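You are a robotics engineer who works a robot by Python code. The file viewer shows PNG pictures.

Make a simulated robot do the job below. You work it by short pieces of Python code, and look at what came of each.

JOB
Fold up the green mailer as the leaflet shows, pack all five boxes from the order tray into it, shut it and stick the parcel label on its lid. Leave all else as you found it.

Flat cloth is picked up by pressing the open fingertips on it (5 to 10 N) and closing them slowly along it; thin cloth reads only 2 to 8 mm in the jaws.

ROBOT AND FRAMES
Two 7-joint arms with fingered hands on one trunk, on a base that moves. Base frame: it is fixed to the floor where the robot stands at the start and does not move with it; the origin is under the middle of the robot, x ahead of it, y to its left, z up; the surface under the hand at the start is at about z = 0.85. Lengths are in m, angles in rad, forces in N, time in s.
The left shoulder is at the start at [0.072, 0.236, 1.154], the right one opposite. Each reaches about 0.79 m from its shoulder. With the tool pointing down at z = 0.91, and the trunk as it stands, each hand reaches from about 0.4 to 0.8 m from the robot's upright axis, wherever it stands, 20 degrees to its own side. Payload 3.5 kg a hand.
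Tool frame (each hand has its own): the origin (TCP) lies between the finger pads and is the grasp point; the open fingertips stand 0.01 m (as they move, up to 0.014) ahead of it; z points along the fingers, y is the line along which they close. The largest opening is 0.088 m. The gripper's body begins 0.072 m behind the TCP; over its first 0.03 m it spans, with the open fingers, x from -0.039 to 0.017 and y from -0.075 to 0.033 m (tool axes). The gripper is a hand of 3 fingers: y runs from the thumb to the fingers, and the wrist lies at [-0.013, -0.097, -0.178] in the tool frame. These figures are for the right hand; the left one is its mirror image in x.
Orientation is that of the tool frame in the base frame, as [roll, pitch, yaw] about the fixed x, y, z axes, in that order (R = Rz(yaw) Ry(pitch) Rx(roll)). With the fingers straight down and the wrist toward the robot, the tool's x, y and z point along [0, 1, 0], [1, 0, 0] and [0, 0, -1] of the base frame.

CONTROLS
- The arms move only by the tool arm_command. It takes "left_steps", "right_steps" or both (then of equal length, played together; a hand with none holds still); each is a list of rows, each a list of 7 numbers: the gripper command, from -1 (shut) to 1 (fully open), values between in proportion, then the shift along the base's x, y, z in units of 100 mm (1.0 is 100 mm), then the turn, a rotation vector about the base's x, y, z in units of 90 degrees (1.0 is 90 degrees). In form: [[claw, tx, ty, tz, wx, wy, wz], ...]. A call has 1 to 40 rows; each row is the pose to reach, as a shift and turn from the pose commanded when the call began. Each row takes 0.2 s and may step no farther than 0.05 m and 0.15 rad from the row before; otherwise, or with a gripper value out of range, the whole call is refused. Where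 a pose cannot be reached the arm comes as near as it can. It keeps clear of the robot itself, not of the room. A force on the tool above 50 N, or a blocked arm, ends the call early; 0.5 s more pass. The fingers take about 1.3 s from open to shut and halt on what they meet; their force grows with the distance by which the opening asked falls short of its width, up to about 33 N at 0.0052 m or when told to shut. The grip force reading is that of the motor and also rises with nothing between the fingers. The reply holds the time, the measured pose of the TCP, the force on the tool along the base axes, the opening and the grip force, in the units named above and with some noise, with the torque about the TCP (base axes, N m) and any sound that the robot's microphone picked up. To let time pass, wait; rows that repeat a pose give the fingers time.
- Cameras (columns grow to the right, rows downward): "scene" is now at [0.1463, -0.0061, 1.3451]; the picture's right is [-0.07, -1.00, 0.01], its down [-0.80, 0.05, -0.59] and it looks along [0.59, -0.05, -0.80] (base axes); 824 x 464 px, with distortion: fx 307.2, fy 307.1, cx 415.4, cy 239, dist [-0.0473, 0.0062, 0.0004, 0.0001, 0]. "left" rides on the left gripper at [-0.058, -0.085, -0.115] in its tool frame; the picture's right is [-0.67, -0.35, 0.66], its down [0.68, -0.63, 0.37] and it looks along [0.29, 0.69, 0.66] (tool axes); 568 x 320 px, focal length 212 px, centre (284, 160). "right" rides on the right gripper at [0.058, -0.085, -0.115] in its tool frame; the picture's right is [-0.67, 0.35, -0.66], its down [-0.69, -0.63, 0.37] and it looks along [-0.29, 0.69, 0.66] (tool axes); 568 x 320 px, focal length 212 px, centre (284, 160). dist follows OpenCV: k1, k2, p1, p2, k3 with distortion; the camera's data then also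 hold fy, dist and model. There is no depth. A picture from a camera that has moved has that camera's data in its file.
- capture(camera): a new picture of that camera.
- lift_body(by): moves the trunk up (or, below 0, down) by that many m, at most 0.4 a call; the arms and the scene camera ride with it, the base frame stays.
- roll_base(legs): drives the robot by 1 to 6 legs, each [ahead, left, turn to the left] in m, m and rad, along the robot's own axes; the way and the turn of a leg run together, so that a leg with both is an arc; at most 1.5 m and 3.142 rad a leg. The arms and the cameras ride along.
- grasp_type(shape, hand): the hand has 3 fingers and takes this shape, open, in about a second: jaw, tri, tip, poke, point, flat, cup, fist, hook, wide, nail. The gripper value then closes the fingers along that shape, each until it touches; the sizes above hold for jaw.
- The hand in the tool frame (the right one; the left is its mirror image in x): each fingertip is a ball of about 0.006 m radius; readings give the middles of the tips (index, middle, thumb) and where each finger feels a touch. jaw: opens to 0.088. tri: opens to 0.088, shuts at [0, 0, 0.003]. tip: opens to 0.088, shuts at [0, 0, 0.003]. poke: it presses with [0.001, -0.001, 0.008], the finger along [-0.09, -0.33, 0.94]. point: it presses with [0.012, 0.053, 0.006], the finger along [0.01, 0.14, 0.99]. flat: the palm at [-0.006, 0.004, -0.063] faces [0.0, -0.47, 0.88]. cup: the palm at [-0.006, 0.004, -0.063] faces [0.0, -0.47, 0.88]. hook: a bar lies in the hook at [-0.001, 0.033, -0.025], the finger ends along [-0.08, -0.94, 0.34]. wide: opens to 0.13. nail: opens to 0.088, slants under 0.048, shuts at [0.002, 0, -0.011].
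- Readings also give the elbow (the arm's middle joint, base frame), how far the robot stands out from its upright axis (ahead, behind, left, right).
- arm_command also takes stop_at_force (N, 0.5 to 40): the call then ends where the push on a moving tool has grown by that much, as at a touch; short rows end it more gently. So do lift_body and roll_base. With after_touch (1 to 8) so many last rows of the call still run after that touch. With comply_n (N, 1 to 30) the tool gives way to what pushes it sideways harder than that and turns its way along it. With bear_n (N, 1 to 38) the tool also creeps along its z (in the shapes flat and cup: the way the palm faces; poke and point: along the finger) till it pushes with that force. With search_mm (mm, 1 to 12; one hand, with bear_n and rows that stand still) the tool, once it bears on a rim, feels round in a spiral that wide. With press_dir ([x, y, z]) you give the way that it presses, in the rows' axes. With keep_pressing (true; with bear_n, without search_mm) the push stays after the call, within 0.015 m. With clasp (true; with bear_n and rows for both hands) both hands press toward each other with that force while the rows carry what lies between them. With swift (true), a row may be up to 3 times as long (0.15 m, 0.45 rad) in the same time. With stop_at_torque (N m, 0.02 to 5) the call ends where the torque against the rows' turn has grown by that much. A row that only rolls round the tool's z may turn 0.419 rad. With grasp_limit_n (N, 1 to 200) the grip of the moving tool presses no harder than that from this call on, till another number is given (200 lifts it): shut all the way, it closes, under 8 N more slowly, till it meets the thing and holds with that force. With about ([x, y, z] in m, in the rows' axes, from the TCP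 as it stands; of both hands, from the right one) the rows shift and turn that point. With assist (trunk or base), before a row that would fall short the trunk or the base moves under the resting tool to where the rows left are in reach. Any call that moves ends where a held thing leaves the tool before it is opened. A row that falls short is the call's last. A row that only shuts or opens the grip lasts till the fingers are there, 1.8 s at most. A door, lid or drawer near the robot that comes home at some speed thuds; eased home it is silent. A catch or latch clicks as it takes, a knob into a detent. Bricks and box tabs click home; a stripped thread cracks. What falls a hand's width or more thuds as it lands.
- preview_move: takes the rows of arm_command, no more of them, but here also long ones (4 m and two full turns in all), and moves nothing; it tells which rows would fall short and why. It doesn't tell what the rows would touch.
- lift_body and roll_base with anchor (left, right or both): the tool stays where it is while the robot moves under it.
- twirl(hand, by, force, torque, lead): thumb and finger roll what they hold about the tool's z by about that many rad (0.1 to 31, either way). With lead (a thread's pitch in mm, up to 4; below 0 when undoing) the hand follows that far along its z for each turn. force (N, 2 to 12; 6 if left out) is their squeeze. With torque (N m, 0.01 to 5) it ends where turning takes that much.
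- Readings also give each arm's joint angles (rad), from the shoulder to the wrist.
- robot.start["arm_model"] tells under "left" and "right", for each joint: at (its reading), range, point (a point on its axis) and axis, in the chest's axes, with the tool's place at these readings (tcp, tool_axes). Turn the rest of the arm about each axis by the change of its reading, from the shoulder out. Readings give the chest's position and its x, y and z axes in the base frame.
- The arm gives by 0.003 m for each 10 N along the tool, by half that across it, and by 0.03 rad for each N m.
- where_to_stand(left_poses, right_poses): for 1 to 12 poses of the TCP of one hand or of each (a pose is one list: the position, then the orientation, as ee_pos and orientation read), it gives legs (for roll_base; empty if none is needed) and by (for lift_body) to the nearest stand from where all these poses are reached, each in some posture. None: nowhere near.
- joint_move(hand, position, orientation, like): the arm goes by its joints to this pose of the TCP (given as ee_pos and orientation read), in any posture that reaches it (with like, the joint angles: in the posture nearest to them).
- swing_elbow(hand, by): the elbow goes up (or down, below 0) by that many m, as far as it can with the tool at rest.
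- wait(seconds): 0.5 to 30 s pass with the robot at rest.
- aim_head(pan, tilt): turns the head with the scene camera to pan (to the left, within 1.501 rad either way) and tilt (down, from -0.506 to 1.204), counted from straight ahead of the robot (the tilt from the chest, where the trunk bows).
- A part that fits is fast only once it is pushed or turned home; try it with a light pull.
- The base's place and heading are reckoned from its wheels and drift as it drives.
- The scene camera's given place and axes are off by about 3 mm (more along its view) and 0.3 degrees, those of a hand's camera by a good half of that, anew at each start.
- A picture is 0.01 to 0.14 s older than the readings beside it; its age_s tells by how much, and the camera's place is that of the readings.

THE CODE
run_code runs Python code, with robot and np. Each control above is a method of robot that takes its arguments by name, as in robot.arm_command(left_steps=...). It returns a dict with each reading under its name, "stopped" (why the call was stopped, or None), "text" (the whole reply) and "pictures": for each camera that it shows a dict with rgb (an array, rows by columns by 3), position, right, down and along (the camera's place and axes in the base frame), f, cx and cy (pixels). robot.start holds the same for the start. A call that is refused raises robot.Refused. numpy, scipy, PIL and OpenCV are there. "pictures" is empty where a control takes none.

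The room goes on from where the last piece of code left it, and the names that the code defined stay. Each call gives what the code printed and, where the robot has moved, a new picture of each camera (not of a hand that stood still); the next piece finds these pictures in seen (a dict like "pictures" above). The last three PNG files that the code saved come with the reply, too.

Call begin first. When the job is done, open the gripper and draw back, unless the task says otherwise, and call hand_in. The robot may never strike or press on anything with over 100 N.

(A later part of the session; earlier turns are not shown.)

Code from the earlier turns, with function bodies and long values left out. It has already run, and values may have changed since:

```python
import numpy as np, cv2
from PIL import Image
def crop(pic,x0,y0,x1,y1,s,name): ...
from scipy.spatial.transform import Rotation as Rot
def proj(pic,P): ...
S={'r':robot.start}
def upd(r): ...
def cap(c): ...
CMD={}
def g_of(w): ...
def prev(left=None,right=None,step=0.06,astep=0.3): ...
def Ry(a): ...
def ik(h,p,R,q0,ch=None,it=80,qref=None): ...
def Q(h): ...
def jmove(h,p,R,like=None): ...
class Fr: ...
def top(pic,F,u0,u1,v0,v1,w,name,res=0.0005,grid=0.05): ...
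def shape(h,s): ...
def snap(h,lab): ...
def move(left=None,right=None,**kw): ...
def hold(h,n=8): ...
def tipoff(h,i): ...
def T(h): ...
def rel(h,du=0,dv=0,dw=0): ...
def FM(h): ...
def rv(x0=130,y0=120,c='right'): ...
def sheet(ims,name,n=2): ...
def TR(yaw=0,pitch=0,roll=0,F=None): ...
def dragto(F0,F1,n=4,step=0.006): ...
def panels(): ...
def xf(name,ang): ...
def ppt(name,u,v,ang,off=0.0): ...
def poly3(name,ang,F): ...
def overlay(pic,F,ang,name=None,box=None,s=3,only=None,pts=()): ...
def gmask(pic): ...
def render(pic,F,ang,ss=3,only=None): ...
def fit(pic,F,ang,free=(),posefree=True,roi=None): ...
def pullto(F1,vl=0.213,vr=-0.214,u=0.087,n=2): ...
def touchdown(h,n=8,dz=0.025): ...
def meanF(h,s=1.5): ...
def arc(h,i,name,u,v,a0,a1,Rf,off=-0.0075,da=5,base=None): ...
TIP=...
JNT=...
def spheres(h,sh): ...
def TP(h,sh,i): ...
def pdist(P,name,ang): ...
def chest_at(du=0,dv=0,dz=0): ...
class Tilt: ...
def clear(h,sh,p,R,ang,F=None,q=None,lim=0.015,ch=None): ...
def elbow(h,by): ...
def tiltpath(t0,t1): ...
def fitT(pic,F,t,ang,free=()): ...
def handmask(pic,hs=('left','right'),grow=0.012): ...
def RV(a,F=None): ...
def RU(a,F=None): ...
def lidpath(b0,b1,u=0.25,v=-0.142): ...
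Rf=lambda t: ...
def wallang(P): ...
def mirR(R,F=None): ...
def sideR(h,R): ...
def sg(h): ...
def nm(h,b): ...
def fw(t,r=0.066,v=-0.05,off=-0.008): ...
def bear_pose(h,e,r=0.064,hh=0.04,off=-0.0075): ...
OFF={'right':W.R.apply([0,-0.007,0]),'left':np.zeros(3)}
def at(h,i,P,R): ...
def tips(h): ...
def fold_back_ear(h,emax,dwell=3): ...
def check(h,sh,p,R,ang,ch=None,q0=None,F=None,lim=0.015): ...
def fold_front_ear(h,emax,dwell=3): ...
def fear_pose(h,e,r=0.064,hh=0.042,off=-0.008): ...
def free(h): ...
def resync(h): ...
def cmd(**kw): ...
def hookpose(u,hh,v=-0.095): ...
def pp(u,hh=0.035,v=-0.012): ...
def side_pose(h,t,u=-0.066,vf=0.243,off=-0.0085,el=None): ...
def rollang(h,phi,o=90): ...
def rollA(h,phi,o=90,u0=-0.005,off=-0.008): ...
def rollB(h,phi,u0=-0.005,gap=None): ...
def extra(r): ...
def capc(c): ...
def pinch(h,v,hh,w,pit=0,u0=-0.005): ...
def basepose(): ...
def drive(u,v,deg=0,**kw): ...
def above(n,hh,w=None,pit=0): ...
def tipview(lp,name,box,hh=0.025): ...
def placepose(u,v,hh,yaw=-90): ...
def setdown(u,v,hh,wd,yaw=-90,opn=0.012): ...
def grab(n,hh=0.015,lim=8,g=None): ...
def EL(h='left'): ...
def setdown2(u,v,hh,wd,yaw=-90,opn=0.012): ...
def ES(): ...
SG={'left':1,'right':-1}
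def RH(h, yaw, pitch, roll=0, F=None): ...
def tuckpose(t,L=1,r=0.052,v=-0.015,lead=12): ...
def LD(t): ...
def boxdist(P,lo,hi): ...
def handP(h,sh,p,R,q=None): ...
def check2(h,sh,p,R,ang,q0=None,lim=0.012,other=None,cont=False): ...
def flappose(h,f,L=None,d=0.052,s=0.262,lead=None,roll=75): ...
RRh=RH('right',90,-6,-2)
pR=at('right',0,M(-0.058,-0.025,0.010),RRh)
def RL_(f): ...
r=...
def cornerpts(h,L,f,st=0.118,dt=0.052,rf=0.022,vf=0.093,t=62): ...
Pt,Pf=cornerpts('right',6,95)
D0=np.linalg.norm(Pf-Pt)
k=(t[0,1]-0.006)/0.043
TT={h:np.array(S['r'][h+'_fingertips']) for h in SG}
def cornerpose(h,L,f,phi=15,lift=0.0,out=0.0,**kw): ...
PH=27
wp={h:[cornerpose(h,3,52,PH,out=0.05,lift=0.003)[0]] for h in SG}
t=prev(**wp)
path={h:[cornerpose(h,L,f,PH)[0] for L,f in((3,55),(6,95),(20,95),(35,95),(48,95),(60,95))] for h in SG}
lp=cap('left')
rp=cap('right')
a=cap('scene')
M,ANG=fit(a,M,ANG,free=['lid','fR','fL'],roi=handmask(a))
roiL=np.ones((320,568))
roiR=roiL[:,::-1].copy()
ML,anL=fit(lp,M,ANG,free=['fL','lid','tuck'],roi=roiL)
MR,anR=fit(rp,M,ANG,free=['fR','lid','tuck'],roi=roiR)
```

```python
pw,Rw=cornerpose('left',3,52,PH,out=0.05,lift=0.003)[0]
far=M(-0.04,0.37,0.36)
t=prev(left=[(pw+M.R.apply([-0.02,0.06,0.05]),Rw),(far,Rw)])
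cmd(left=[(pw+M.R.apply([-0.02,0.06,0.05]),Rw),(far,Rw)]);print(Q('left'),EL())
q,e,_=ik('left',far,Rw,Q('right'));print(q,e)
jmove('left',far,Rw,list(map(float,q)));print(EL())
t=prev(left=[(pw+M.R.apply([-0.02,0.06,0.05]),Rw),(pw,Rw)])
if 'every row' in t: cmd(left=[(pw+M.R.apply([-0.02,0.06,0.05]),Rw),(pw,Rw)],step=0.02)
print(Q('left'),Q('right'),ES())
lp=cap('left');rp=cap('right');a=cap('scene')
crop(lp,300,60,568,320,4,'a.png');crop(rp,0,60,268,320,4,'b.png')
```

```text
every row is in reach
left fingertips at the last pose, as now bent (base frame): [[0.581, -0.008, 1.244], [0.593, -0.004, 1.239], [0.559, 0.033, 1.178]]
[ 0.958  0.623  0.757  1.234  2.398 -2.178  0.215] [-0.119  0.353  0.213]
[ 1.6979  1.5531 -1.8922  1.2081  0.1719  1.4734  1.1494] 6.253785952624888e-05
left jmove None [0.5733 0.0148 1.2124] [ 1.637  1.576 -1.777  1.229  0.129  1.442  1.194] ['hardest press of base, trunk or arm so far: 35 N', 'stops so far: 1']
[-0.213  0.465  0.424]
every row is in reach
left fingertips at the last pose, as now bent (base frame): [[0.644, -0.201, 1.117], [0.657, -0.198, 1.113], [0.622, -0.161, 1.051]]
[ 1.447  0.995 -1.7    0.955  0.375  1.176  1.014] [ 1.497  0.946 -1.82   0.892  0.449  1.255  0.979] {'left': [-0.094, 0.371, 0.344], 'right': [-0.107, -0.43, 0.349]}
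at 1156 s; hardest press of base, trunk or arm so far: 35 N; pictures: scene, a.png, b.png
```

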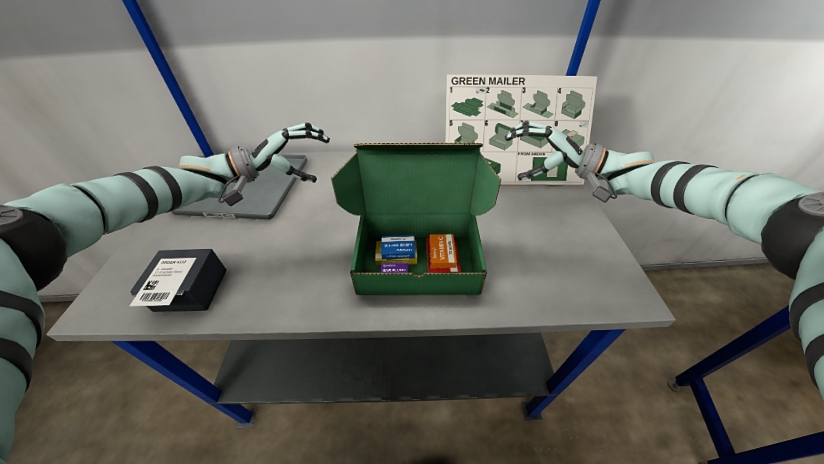

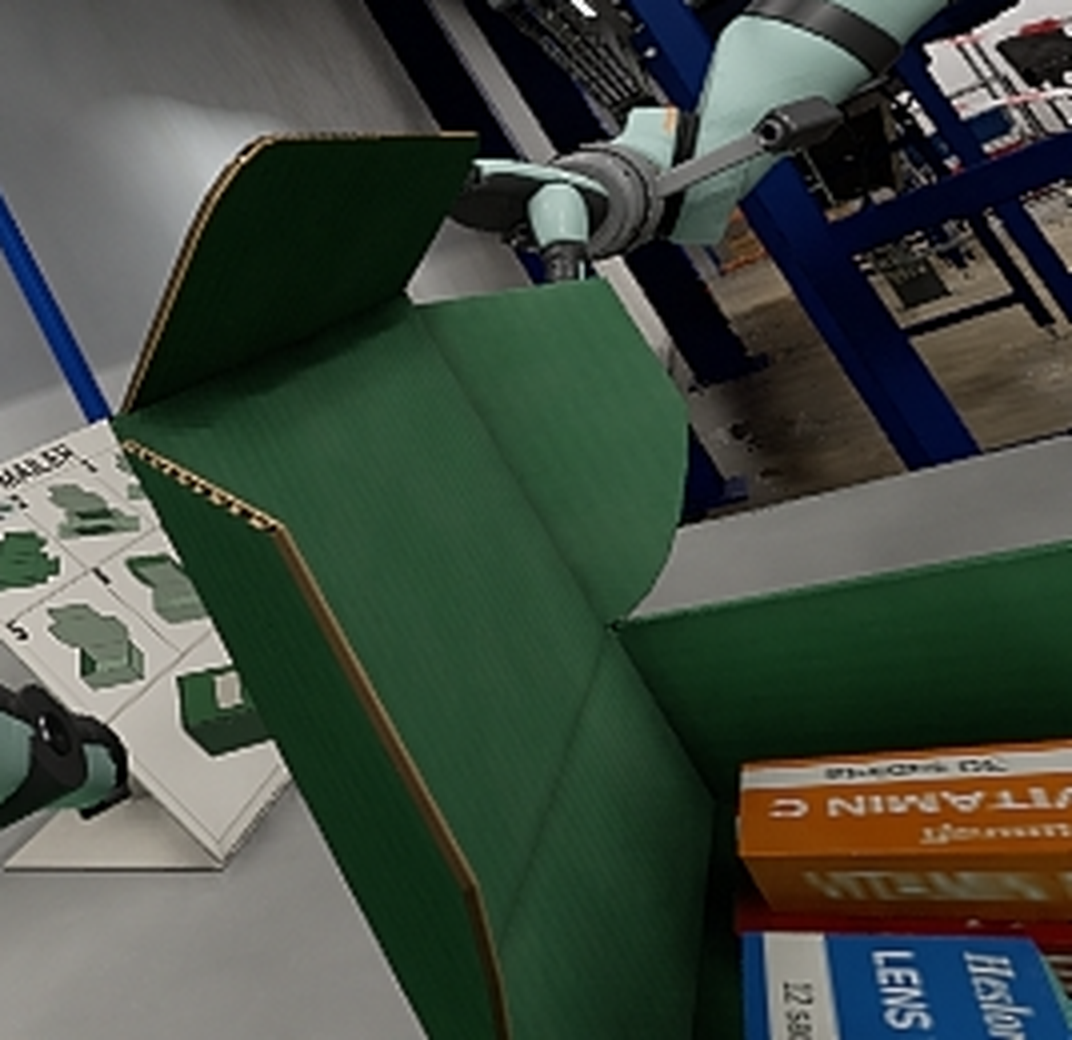

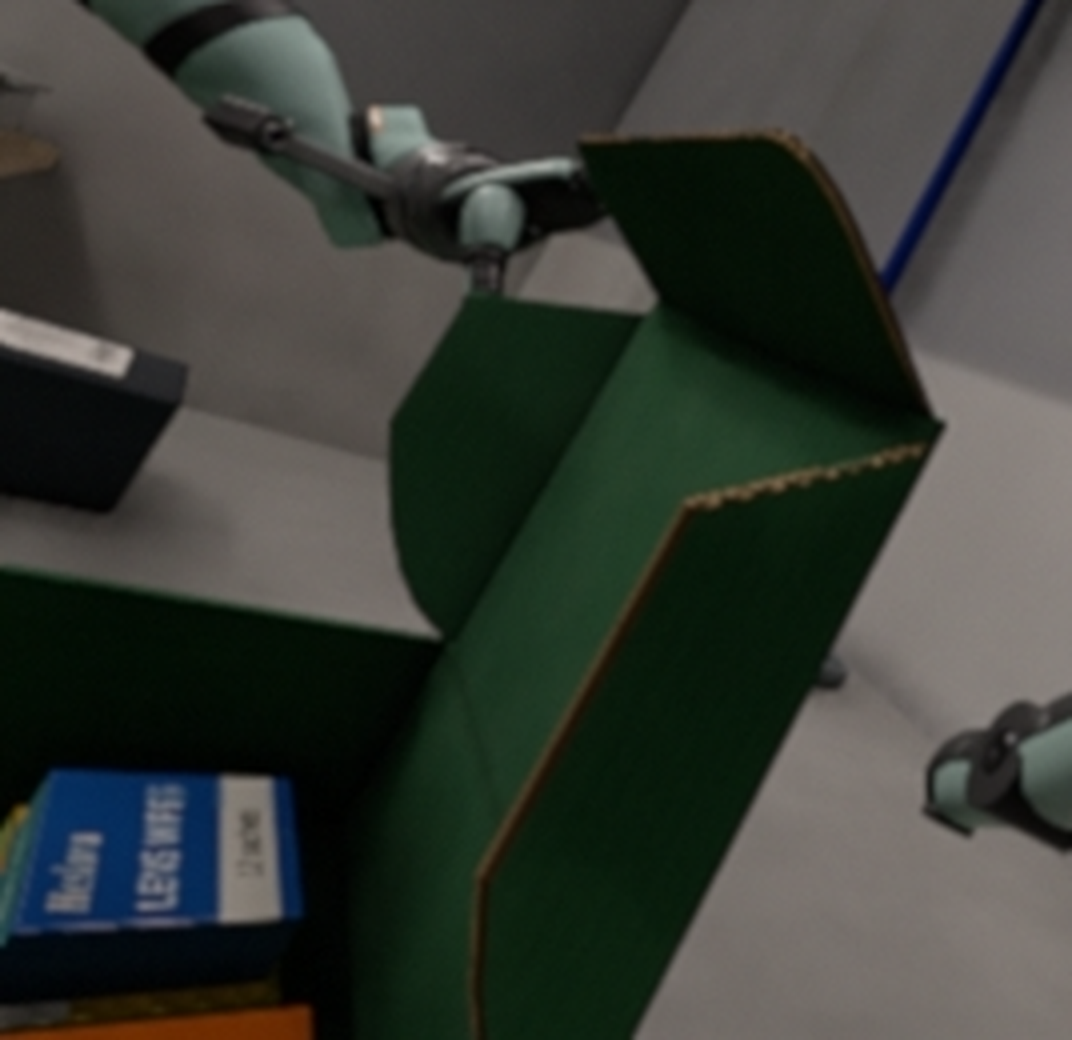

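```python
from scipy.optimize import least_squares
def pfit(obs,F,ang,free,prior=0.3,dz=True):
    # obs: {name:(pic,[(panel,u,v,px,py),...])}
    ks=list(obs)
    def un(x):
        an=dict(ang)
        for i,k in enumerate(free): an[k]=ang[k]+x[1+i]
        return an,{k:x[1+len(free)+3*i:4+len(free)+3*i]*1e-3 for i,k in enumerate(ks)},Fr(*F.o[:2],F.th+np.radians(x[0]))
    def res(x):
        an,of,F2=un(x);out=[]
        for k in ks:
            pic,L=obs[k]
            for n,u,v,px,py in L: out+=list(proj(pic,F2(*(ppt(n,u,v,an)+of[k])))[0]-[px,py])
            out+=list(of[k]*1e3*[0.02,0.02,prior])
        out+=list(x[:1+len(free)]*0.05)
        return np.array(out)
    s=least_squares(res,np.zeros(1+len(free)+3*len(ks)));an,of,F2=un(s.x)
    print('rms',np.sqrt(np.mean(s.fun**2)).round(2),'rot',s.x[0].round(2),{k:round(float(an[k]),1) for k in free},{k:np.round(of[k]*1e3,1) for k in ks})
    return F2,an,of
def cp(L,x0,y0,s): return [(n,u,v,x0+px/s-0.5,y0+py/s-0.5) for n,u,v,px,py in L]
oL=cp([('lid',.3285,.1195,113,420),('lid',.3285,-.1195,411,296),('fL',.2955,.1885,281,527),('fL',.2335,.1885,470,888),('fR',.2955,-.1885,604,279),('fR',.2335,-.1885,687,405),('lid',.1635,-.1195,612,630),('tuck',.3995,-.099,475,135),('tuck',.3995,.099,268,137)],300,60,4)
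oR=cp([('lid',.3285,-.1195,943,425),('lid',.3285,.1195,657,303),('fR',.2955,-.1885,688,505),('fR',.2335,-.1885,483,878),('fL',.2955,.1885,468,293),('fL',.2335,.1885,391,422),('lid',.1635,.1195,446,642),('tuck',.3995,.099,580,140),('tuck',.3995,-.099,775,134)],0,60,4)
M,ANG=fit(a,M,ANG,free=['lid','fR','fL'],roi=handmask(a))
F2,an,of=pfit({'left':(lp,oL),'right':(rp,oR)},M,ANG,['lid','tuck','fL','fR'])
F2,an,of=pfit({'left':(lp,oL),'right':(rp,oR)},M,ANG,['back','lid','tuck','fL','fR'])
```

```text
fit 3265 [ 0.1688 -0.0494] -1.48 {'lid': np.float64(3.6), 'fR': np.float64(61.1), 'fL': np.float64(51.4)}
rms 0.73 rot -0.02 {'lid': 3.0, 'tuck': 55.7, 'fL': 47.4, 'fR': 57.7} {'left': array([-8.9,  2. ,  3.3]), 'right': array([-14.4,   9.1,  -0.1])}
rms 0.72 rot -0.02 {'back': 88.6, 'lid': 0.0, 'tuck': 55.7, 'fL': 47.4, 'fR': 57.7} {'left': array([-4.8,  2. ,  3.1]), 'right': array([-10.3,   9.1,  -0.3])}
at 1156 s; hardest press of base, trunk or arm so far: 35 N; pictures: none, as the robot has not moved
```

```python
F2,an,of=pfit({'left':(lp,oL),'right':(rp,oR)},M,ANG,['lid','tuck','fL','fR'])
ANG.update({k:float(an[k]) for k in('lid','tuck','fL','fR')})
for h in SG: OFF[h]=-M.R.apply(of[h])
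F0={'left':47.5,'right':57.7}
def CP(h,L,f,**kw): return cornerpose(h,L,f,PH,t=58,**kw)[0]
wp={h:[CP(h,3,F0[h],out=0.03,lift=0.003),CP(h,3,F0[h],out=0.005,lift=0.003)] for h in SG}
r=cmd(**wp,step=0.005,stop_at_force=2.5);print(r['stopped'],FM('left'),FM('right'),[S['r'].get(h+'_touch') for h in SG])
def views(an,name='a.png',only=('lid','tuck','fL','fR','sL','sR','front')):
    lp=cap('left');rp=cap('right')
    def Fo(h): 
        F=Fr(*(M.o-OFF[h])[:2],M.th);F.o=M.o-OFF[h];return F
    A=overlay(lp,Fo('left'),an,None,(200,40,568,320),2,only=only);B=overlay(rp,Fo('right'),an,None,(0,40,368,320),2,only=only)
    Image.fromarray(np.hstack([A,B])).save(name);return lp,rp
lp,rp=views(ANG)
```

```text
rms 0.73 rot -0.02 {'lid': 3.0, 'tuck': 55.7, 'fL': 47.4, 'fR': 57.7} {'left': array([-8.9,  2. ,  3.3]), 'right': array([-14.4,   9.1,  -0.1])}
None [-0.8637  0.4837  0.    ] [0.8243 0.0247 0.1   ] [None, None]
at 1159 s; hardest press of base, trunk or arm so far: 35 N; pictures: scene, right, left, a.png
```

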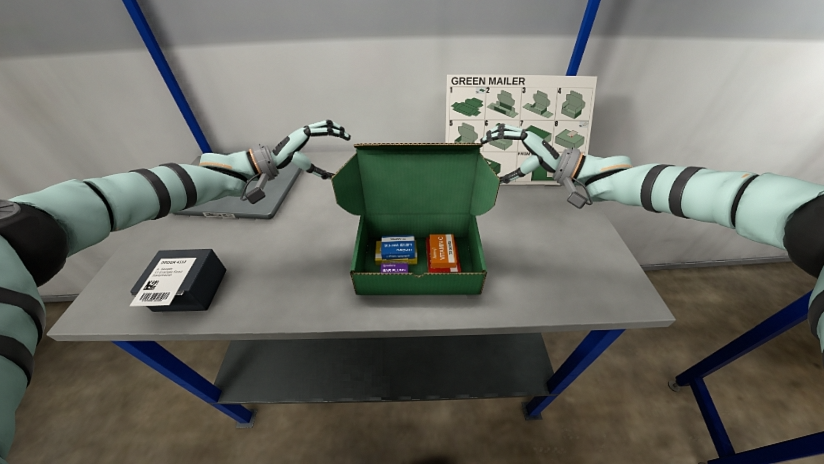

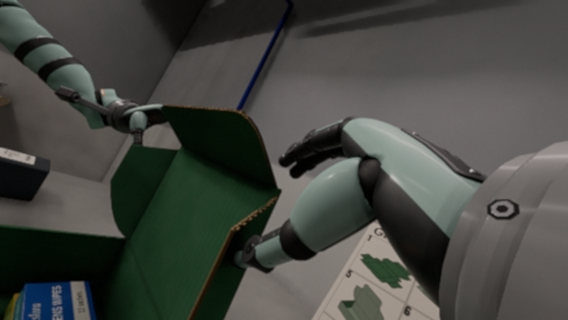

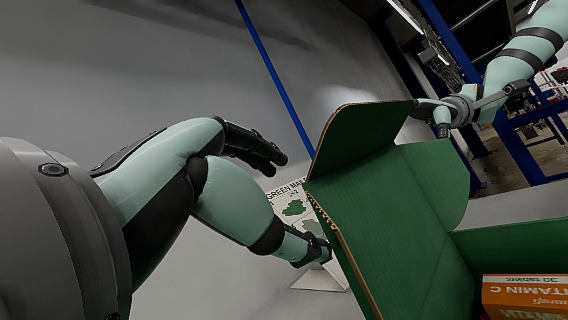

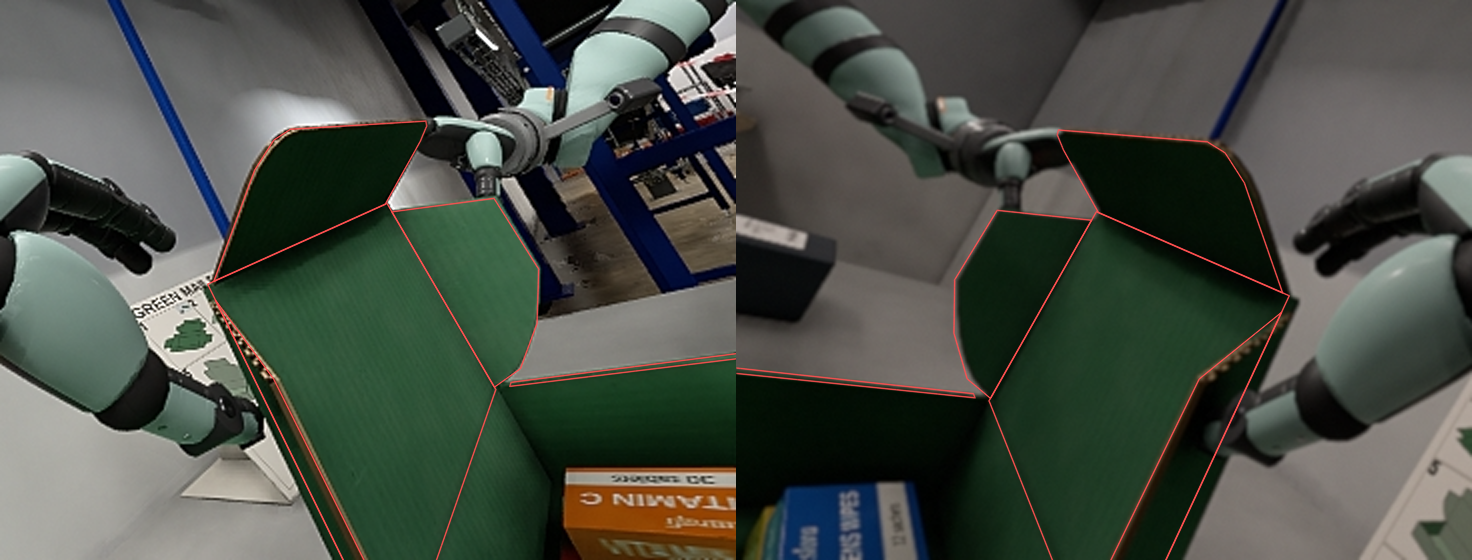

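```python
sched=[(3,47.5,57.7),(3.5,55,65),(4.5,63,72),(5.5,73,80)]
wp={'left':[CP('left',L,fl,lift=0.003) for L,fl,fr in sched],'right':[CP('right',L,fr,lift=0.003) for L,fl,fr in sched]}
r=cmd(**wp,step=0.003,stop_at_force=7);print(r['stopped'],FM('left'),FM('right'),[S['r'].get(h+'_touch') for h in SG])
an=dict(ANG,lid=5.5,fL=73,fR=80);lp,rp=views(an)
a=cap('scene');overlay(a,M,an,'b.png',(290,80,540,320),4)
```

```text
None [0.2394 1.7299 0.2   ] [ 0.6243 -2.2137 -0.7   ] [[None, None, [-0.0039, -0.0407, 0.0074]], [None, None, [0.0035, -0.0379, 0.0064]]]
at 1162 s; hardest press of base, trunk or arm so far: 35 N; pictures: scene, right, left, a.png, b.png
```

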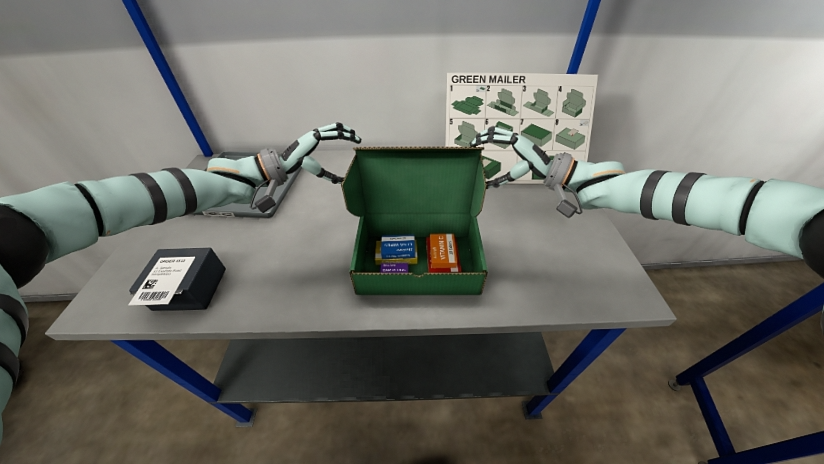

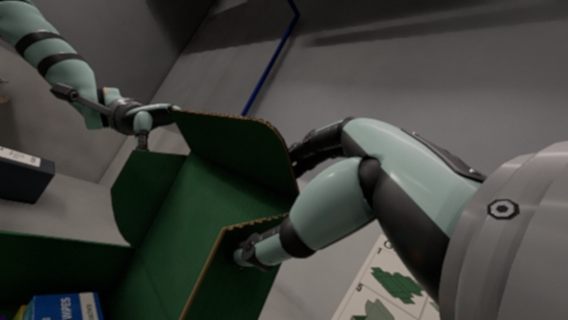

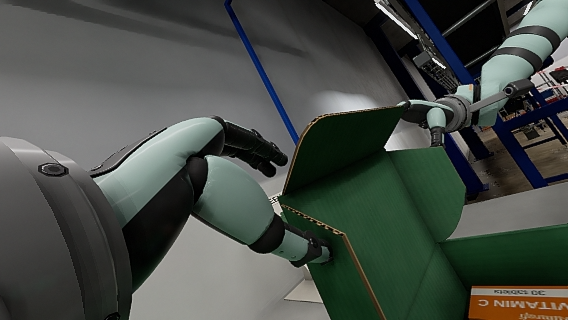

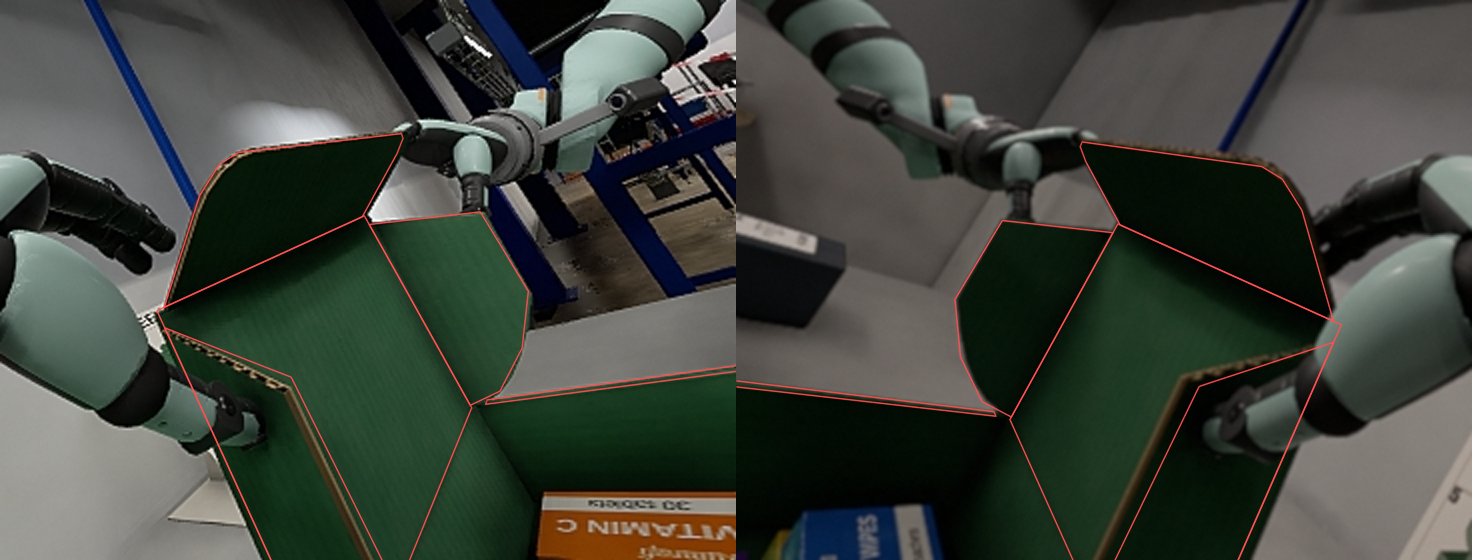

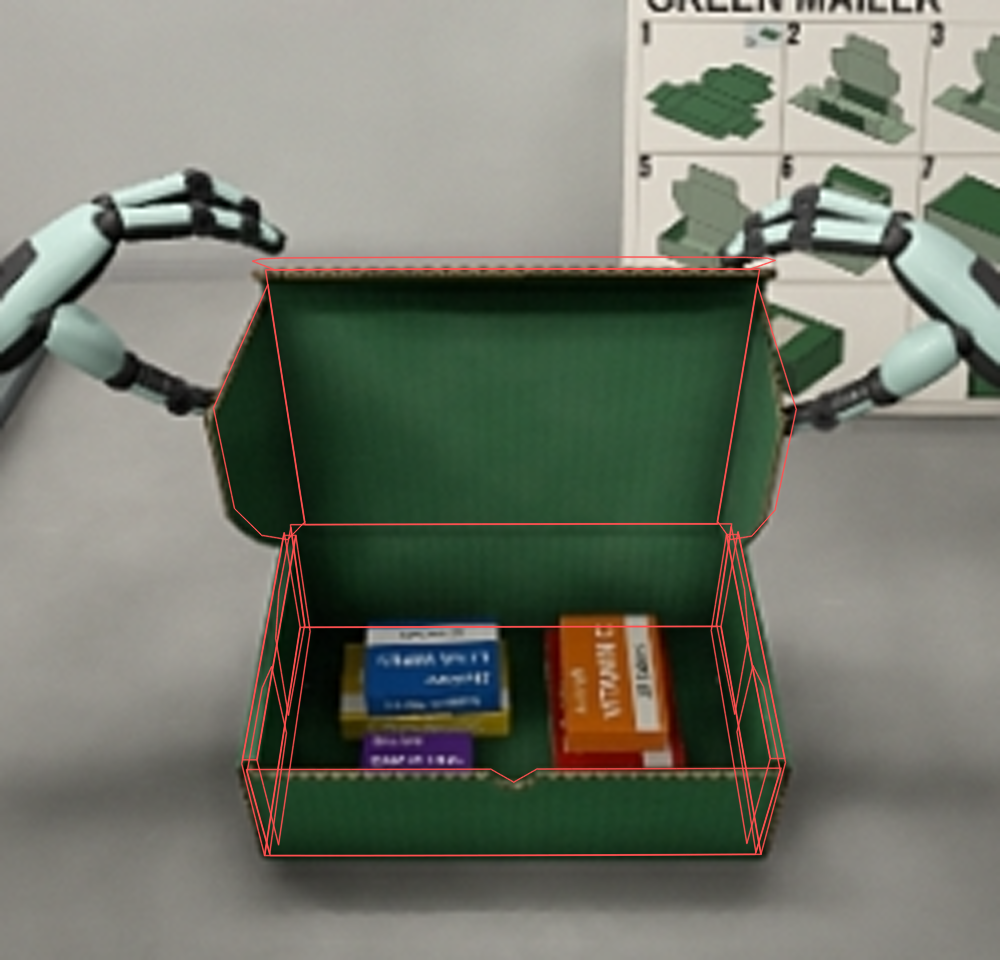

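```python
sched=[(6,81,86),(6,89,90),(6,96.5,93.5)]
wp={'left':[CP('left',L,fl,lift=0.002) for L,fl,fr in sched],'right':[CP('right',L,fr,lift=0.002) for L,fl,fr in sched]}
r=cmd(**wp,step=0.003,stop_at_force=7);print(r['stopped'],FM('left'),FM('right'),[S['r'].get(h+'_touch') for h in SG])
an=dict(ANG,lid=6,fL=95,fR=95);lp,rp=views(an)
a=cap('scene');overlay(a,M,an,'b.png',(290,80,540,320),4)
```

```text
None [0.2962 2.2654 0.6   ] [ 0.6761 -3.1342 -0.3   ] [[None, None, [-0.0031, -0.0381, 0.0075]], [None, None, [0.0012, -0.0378, 0.0068]]]
at 1165 s; hardest press of base, trunk or arm so far: 35 N; pictures: scene, right, left, a.png, b.png
```

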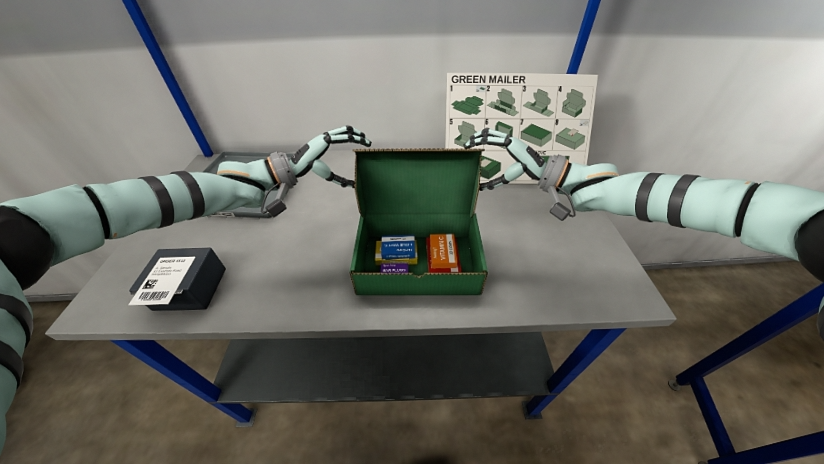

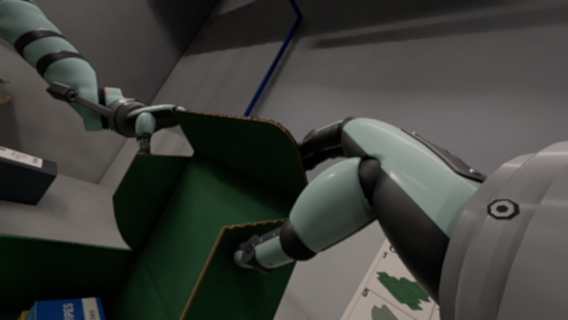

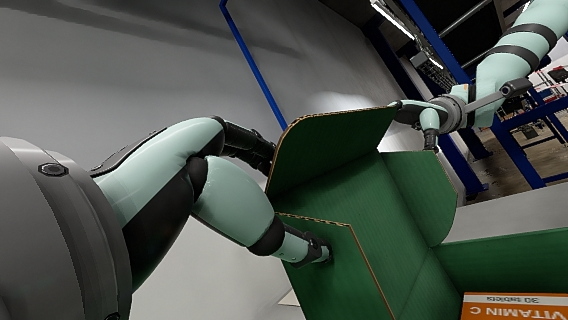

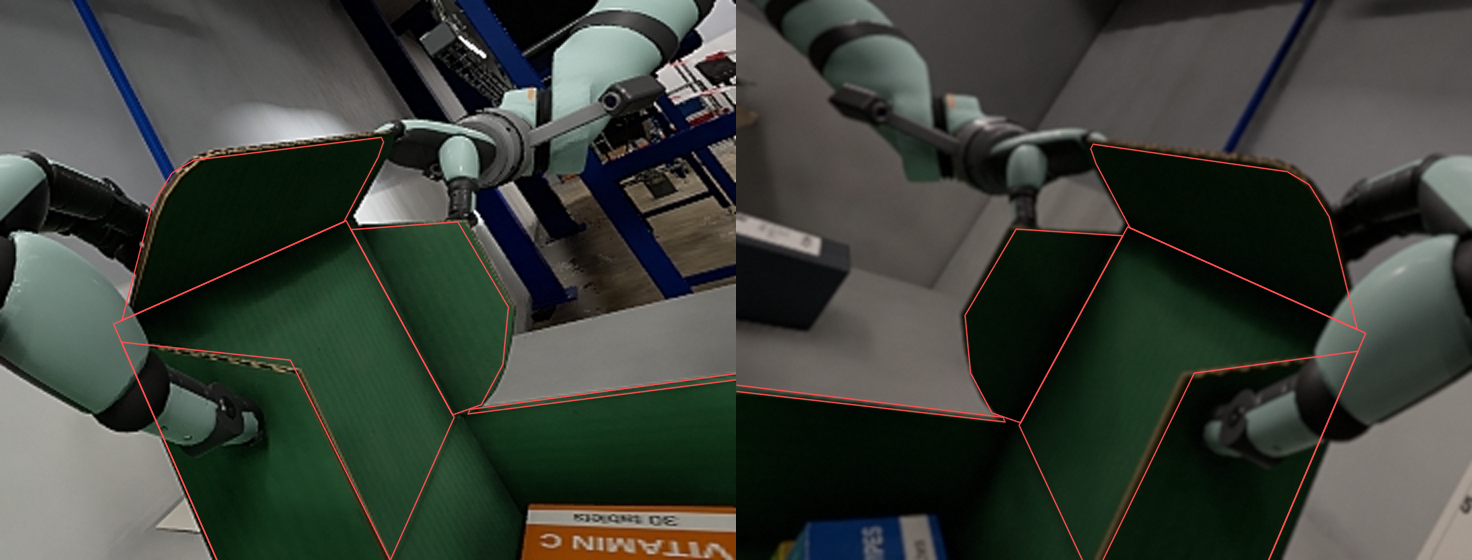

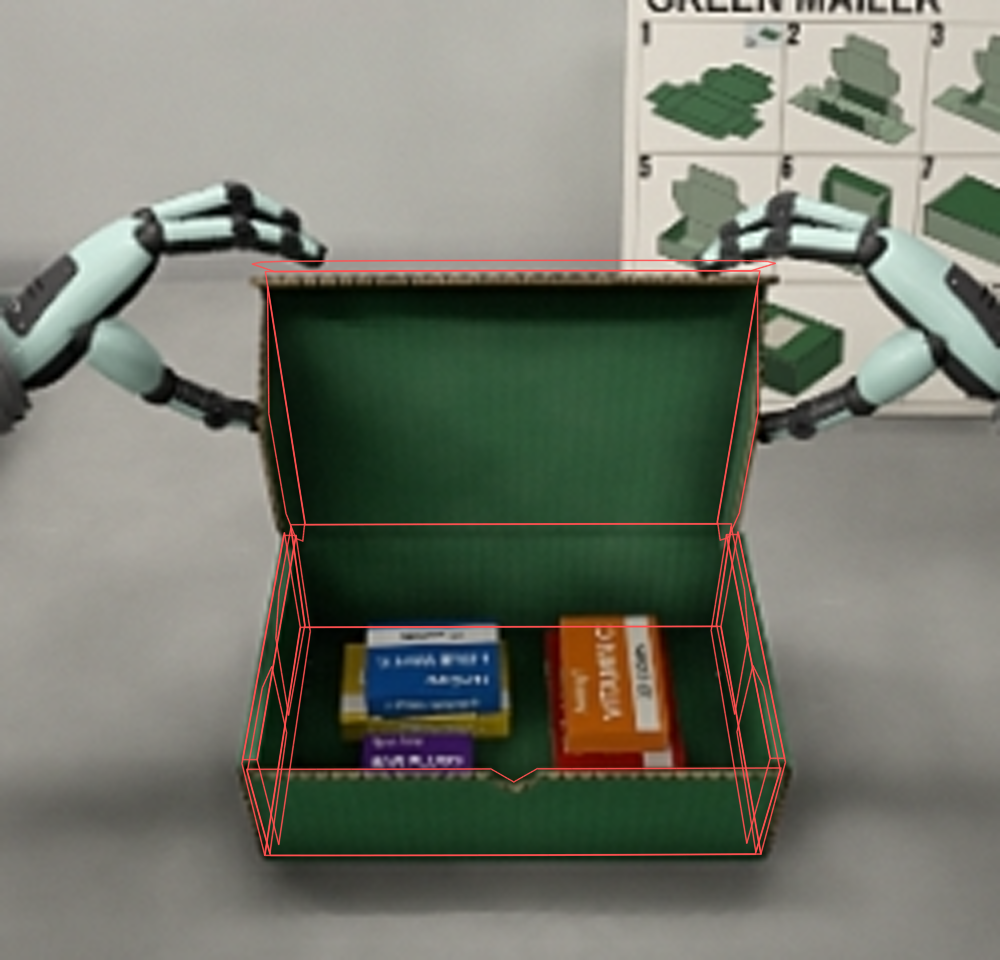

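```python
FF={'left':97.0,'right':94.5}
def tilt(Ls,stop=5,step=0.003):
    r=cmd(**{h:[CP(h,L,FF[h]) for L in Ls] for h in SG},step=step,astep=0.05,stop_at_force=stop)
    print(Ls[-1],r['stopped'],FM('left'),FM('right'),[S['r'].get(h+'_touch') for h in SG],ES());return r
r=tilt([10,15,20,24,28])
an=dict(ANG,lid=28,fL=95,fR=95,tuck=60);lp,rp=views(an)
a=cap('scene');overlay(a,M,an,'b.png',(290,80,540,320),4)
```

```text
28 None [0.8169 1.8928 0.6   ] [-1.1574 -1.0537  2.2   ] [[None, None, [-0.0004, -0.0386, 0.0068]], [[0.0062, 0.0323, 0.0056], None, [0.0011, -0.0349, 0.0078]]] {'left': [-0.127, 0.41, 0.296], 'right': [-0.147, -0.477, 0.307]}
at 1170 s; hardest press of base, trunk or arm so far: 35 N; pictures: scene, right, left, a.png, b.png
```

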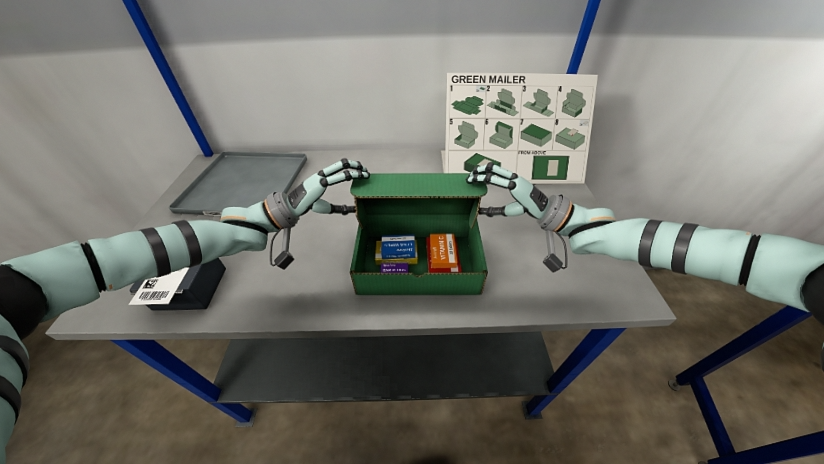

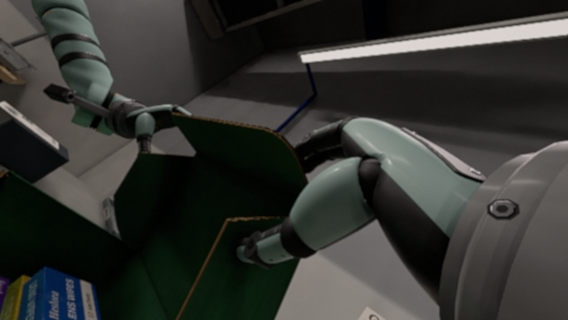

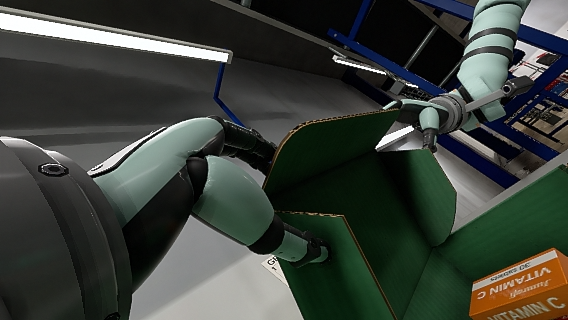

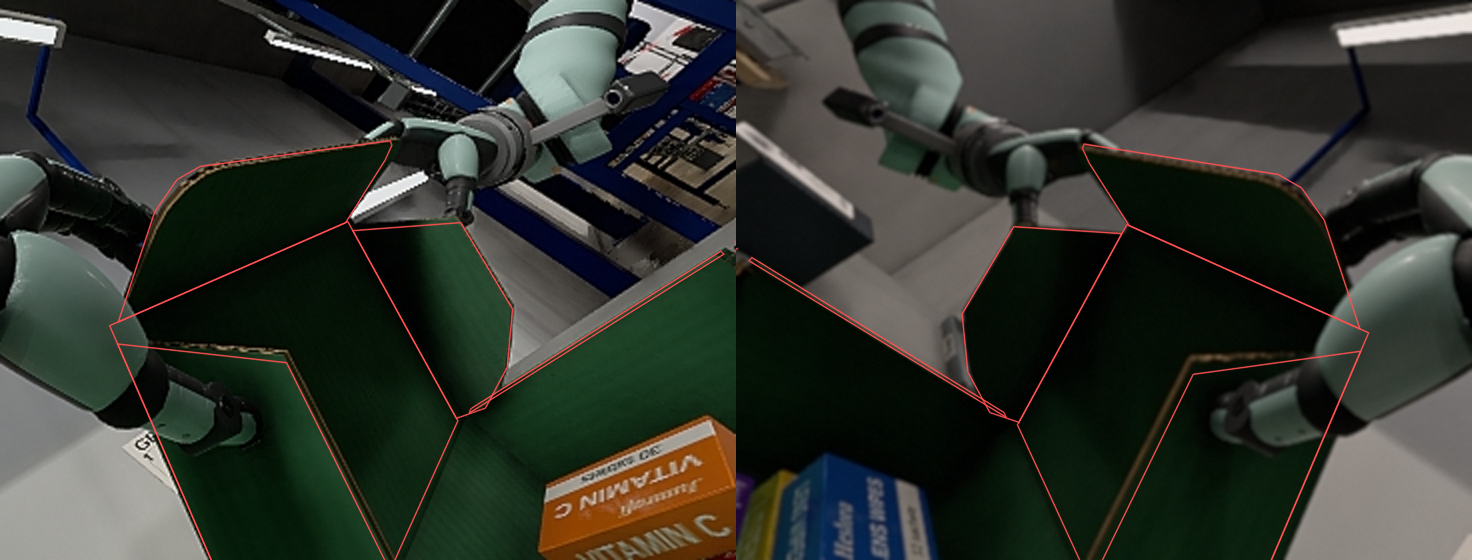

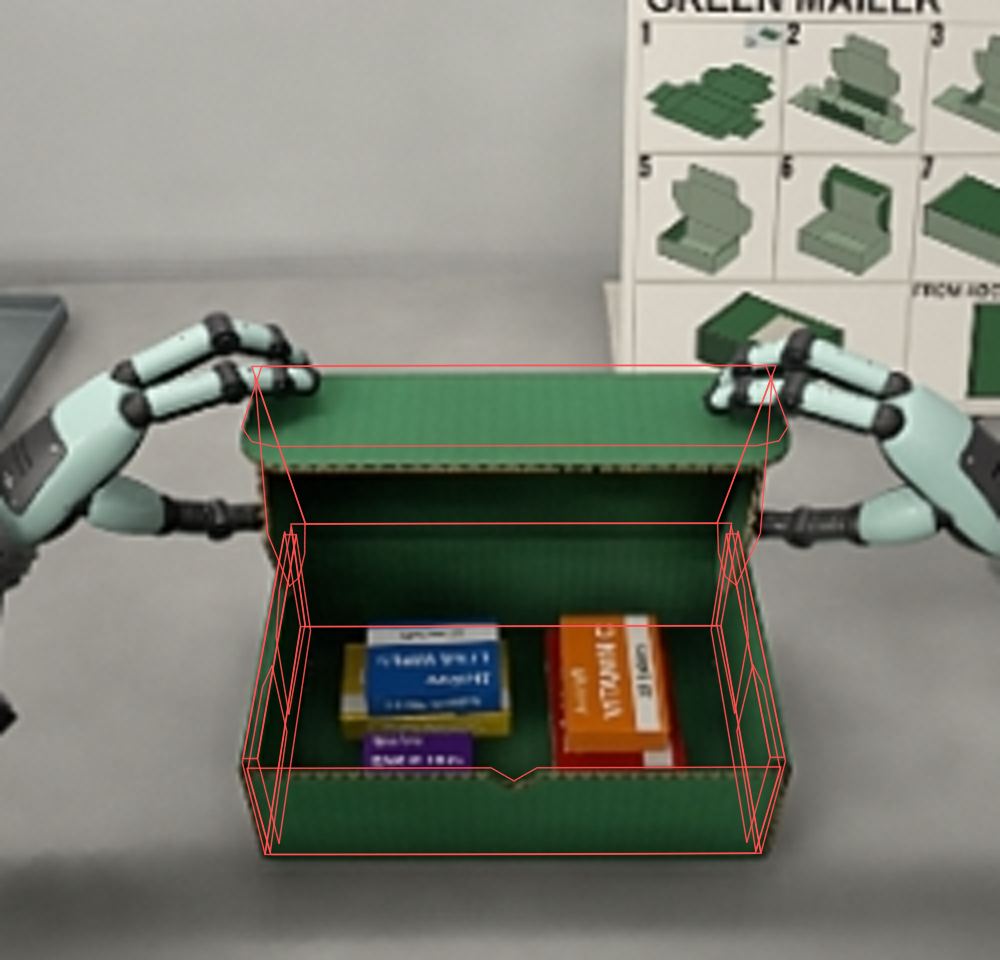

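```python
OFF['left']=OFF['left']+[0,0,0.002]
r=tilt([33,38,42,46])
an=dict(ANG,lid=46,fL=95,fR=95,tuck=63);lp,rp=views(an)
a=cap('scene');overlay(a,M,an,'b.png',(290,80,540,320),4)
```

```text
46 None [-0.3109  1.4708  0.1   ] [-0.1925 -0.0543  1.3   ] [[None, None, [-0.0022, -0.0383, 0.0076]], [[0.0069, 0.0336, 0.0052], [-0.0074, 0.0314, 0.0049], [0.0007, -0.0358, 0.0083]]] {'left': [-0.141, 0.408, 0.255], 'right': [-0.163, -0.48, 0.265]}
at 1174 s; hardest press of base, trunk or arm so far: 35 N; pictures: scene, right, left, a.png, b.png
```

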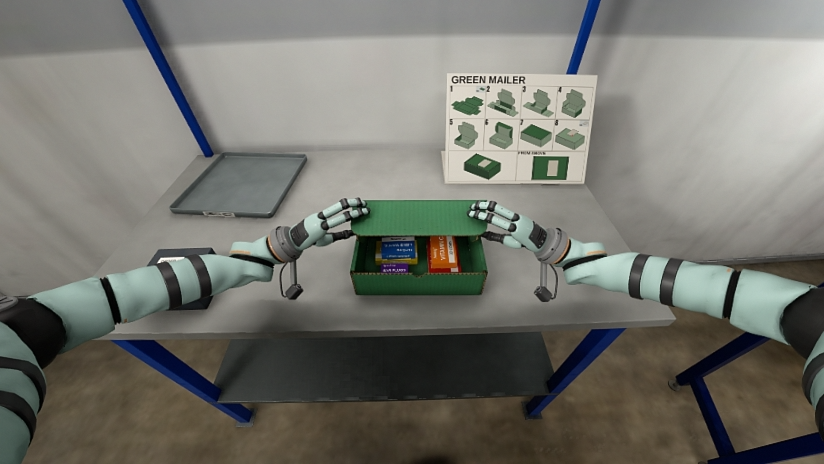

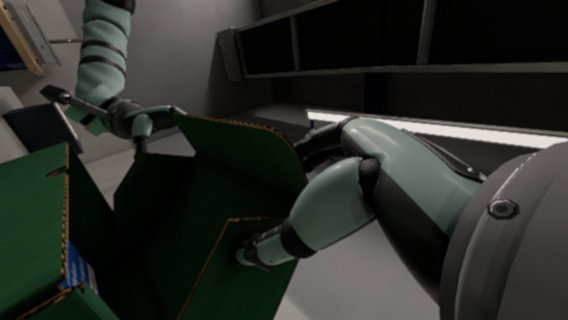

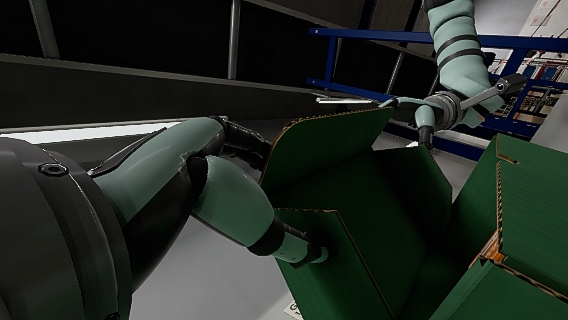

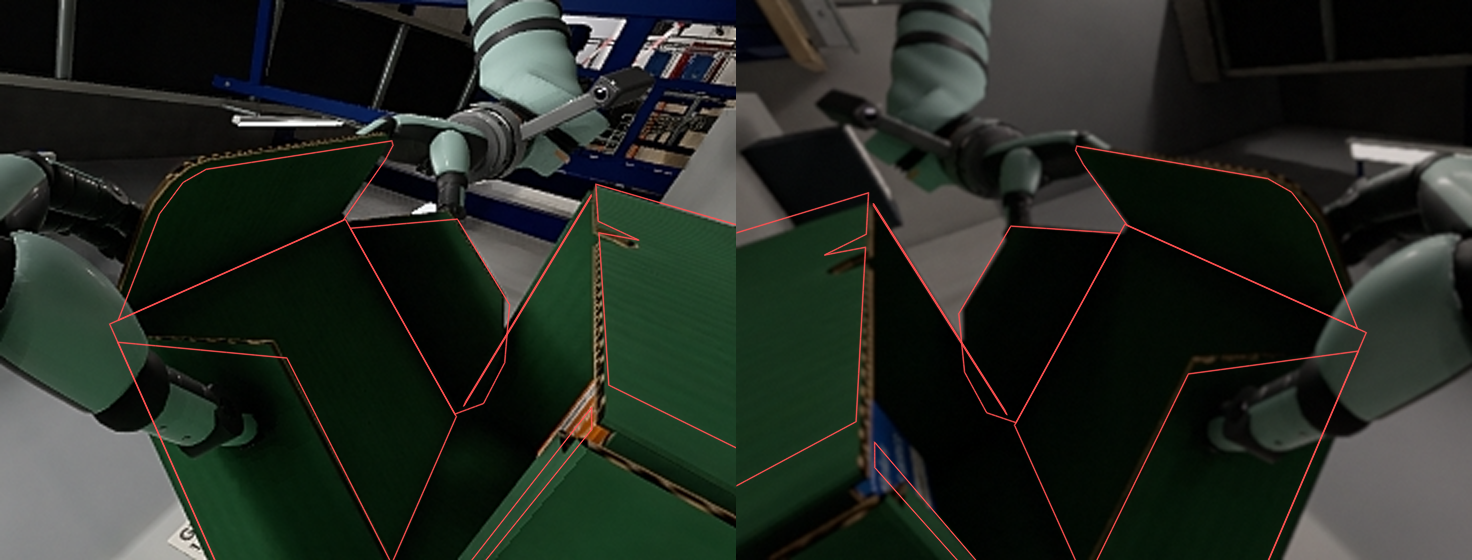

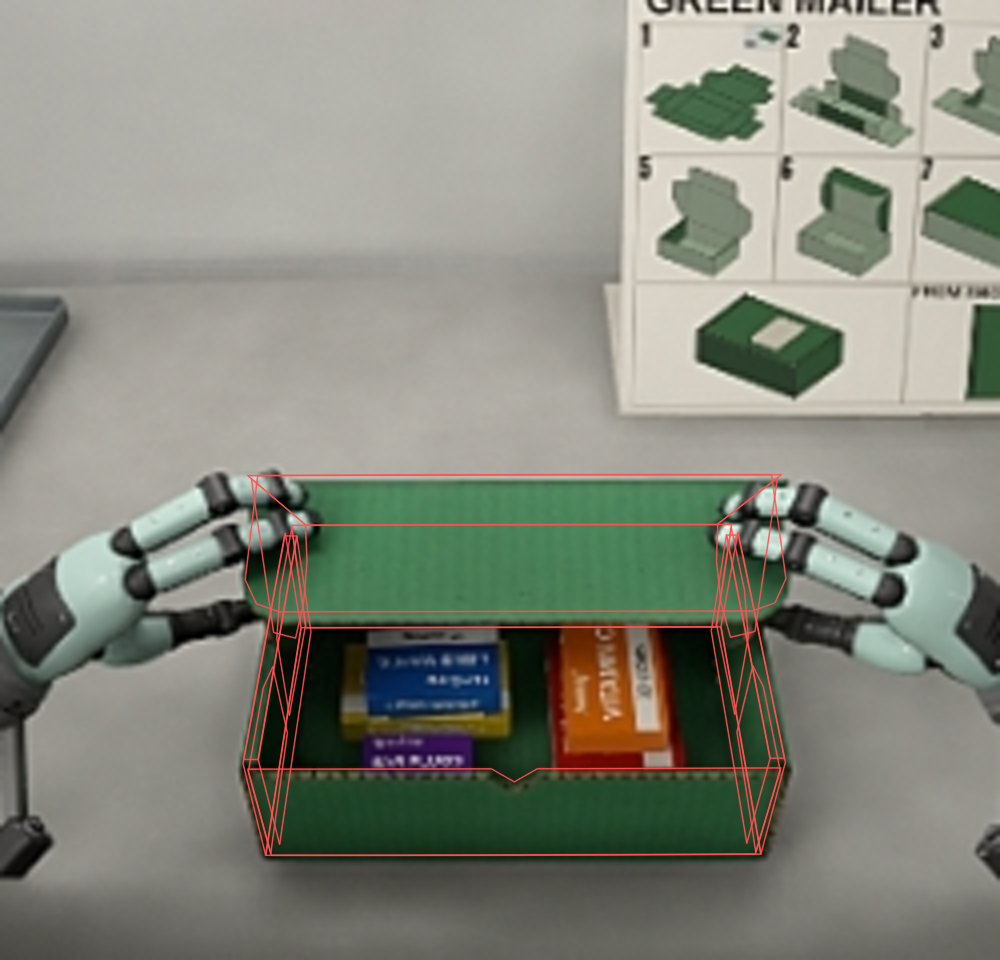

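```python
r=tilt([50,55,59])
if not r['stopped']:
    r=cmd(**{h:[CP(h,59,FF[h],out=0.009)] for h in SG},step=0.003);print(FM('left'),FM('right'),[S['r'].get(h+'_touch') for h in SG])
    r=upd(robot.wait(seconds=2));print(FM('left'),FM('right'))
    an=dict(ANG,lid=59,fL=90,fR=90,tuck=60);lp,rp=views(an)
    for L in(54,49,44):
        r=cmd(**{h:[CP(h,L,FF[h],out=0.009)] for h in SG},step=0.004);print(L,FM('left'),FM('right'),[S['r'].get(h+'_touch') for h in SG])
    an=dict(ANG,lid=44,fL=90,fR=90,tuck=57);lp,rp=views(an,'b.png')
```

```text
59 None [-2.1001  0.4467  1.9   ] [-0.0716 -0.8514 -1.1   ] [[[-0.0049, 0.0183, 0.0041], [0.0094, 0.017, 0.0052], [0.002, -0.0208, 0.0094]], [None, None, [0.0007, -0.0392, 0.0071]]] {'left': [-0.146, 0.399, 0.225], 'right': [-0.167, -0.471, 0.232]}
[-1.261   0.7873  0.5   ] [ 0.2468 -0.1382  0.2   ] [[[-0.005, 0.0191, 0.0048], [0.009, 0.0167, 0.0051], [0.0022, -0.0246, 0.0094]], [None, None, [0.0016, -0.0382, 0.0079]]]
[-1.2142  0.0316  1.69  ] [-0.3233 -0.5483 -0.06  ]
54 [-1.3474 -0.38   -0.5   ] [ 0.1629 -0.5775  0.9   ] [[None, None, [0.004, -0.0465, 0.0059]], [[0.0068, 0.0347, 0.0053], None, None]]
49 [ 0.003   0.0632 -0.21  ] [0.1713 0.2769 0.03  ] [None, None]
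44 [-0.8243 -0.0247  0.    ] [ 0.2073  0.3702 -0.3   ] [None, None]
at 1186 s; hardest press of base, trunk or arm so far: 35 N; pictures: scene, right, left, a.png, b.png
```

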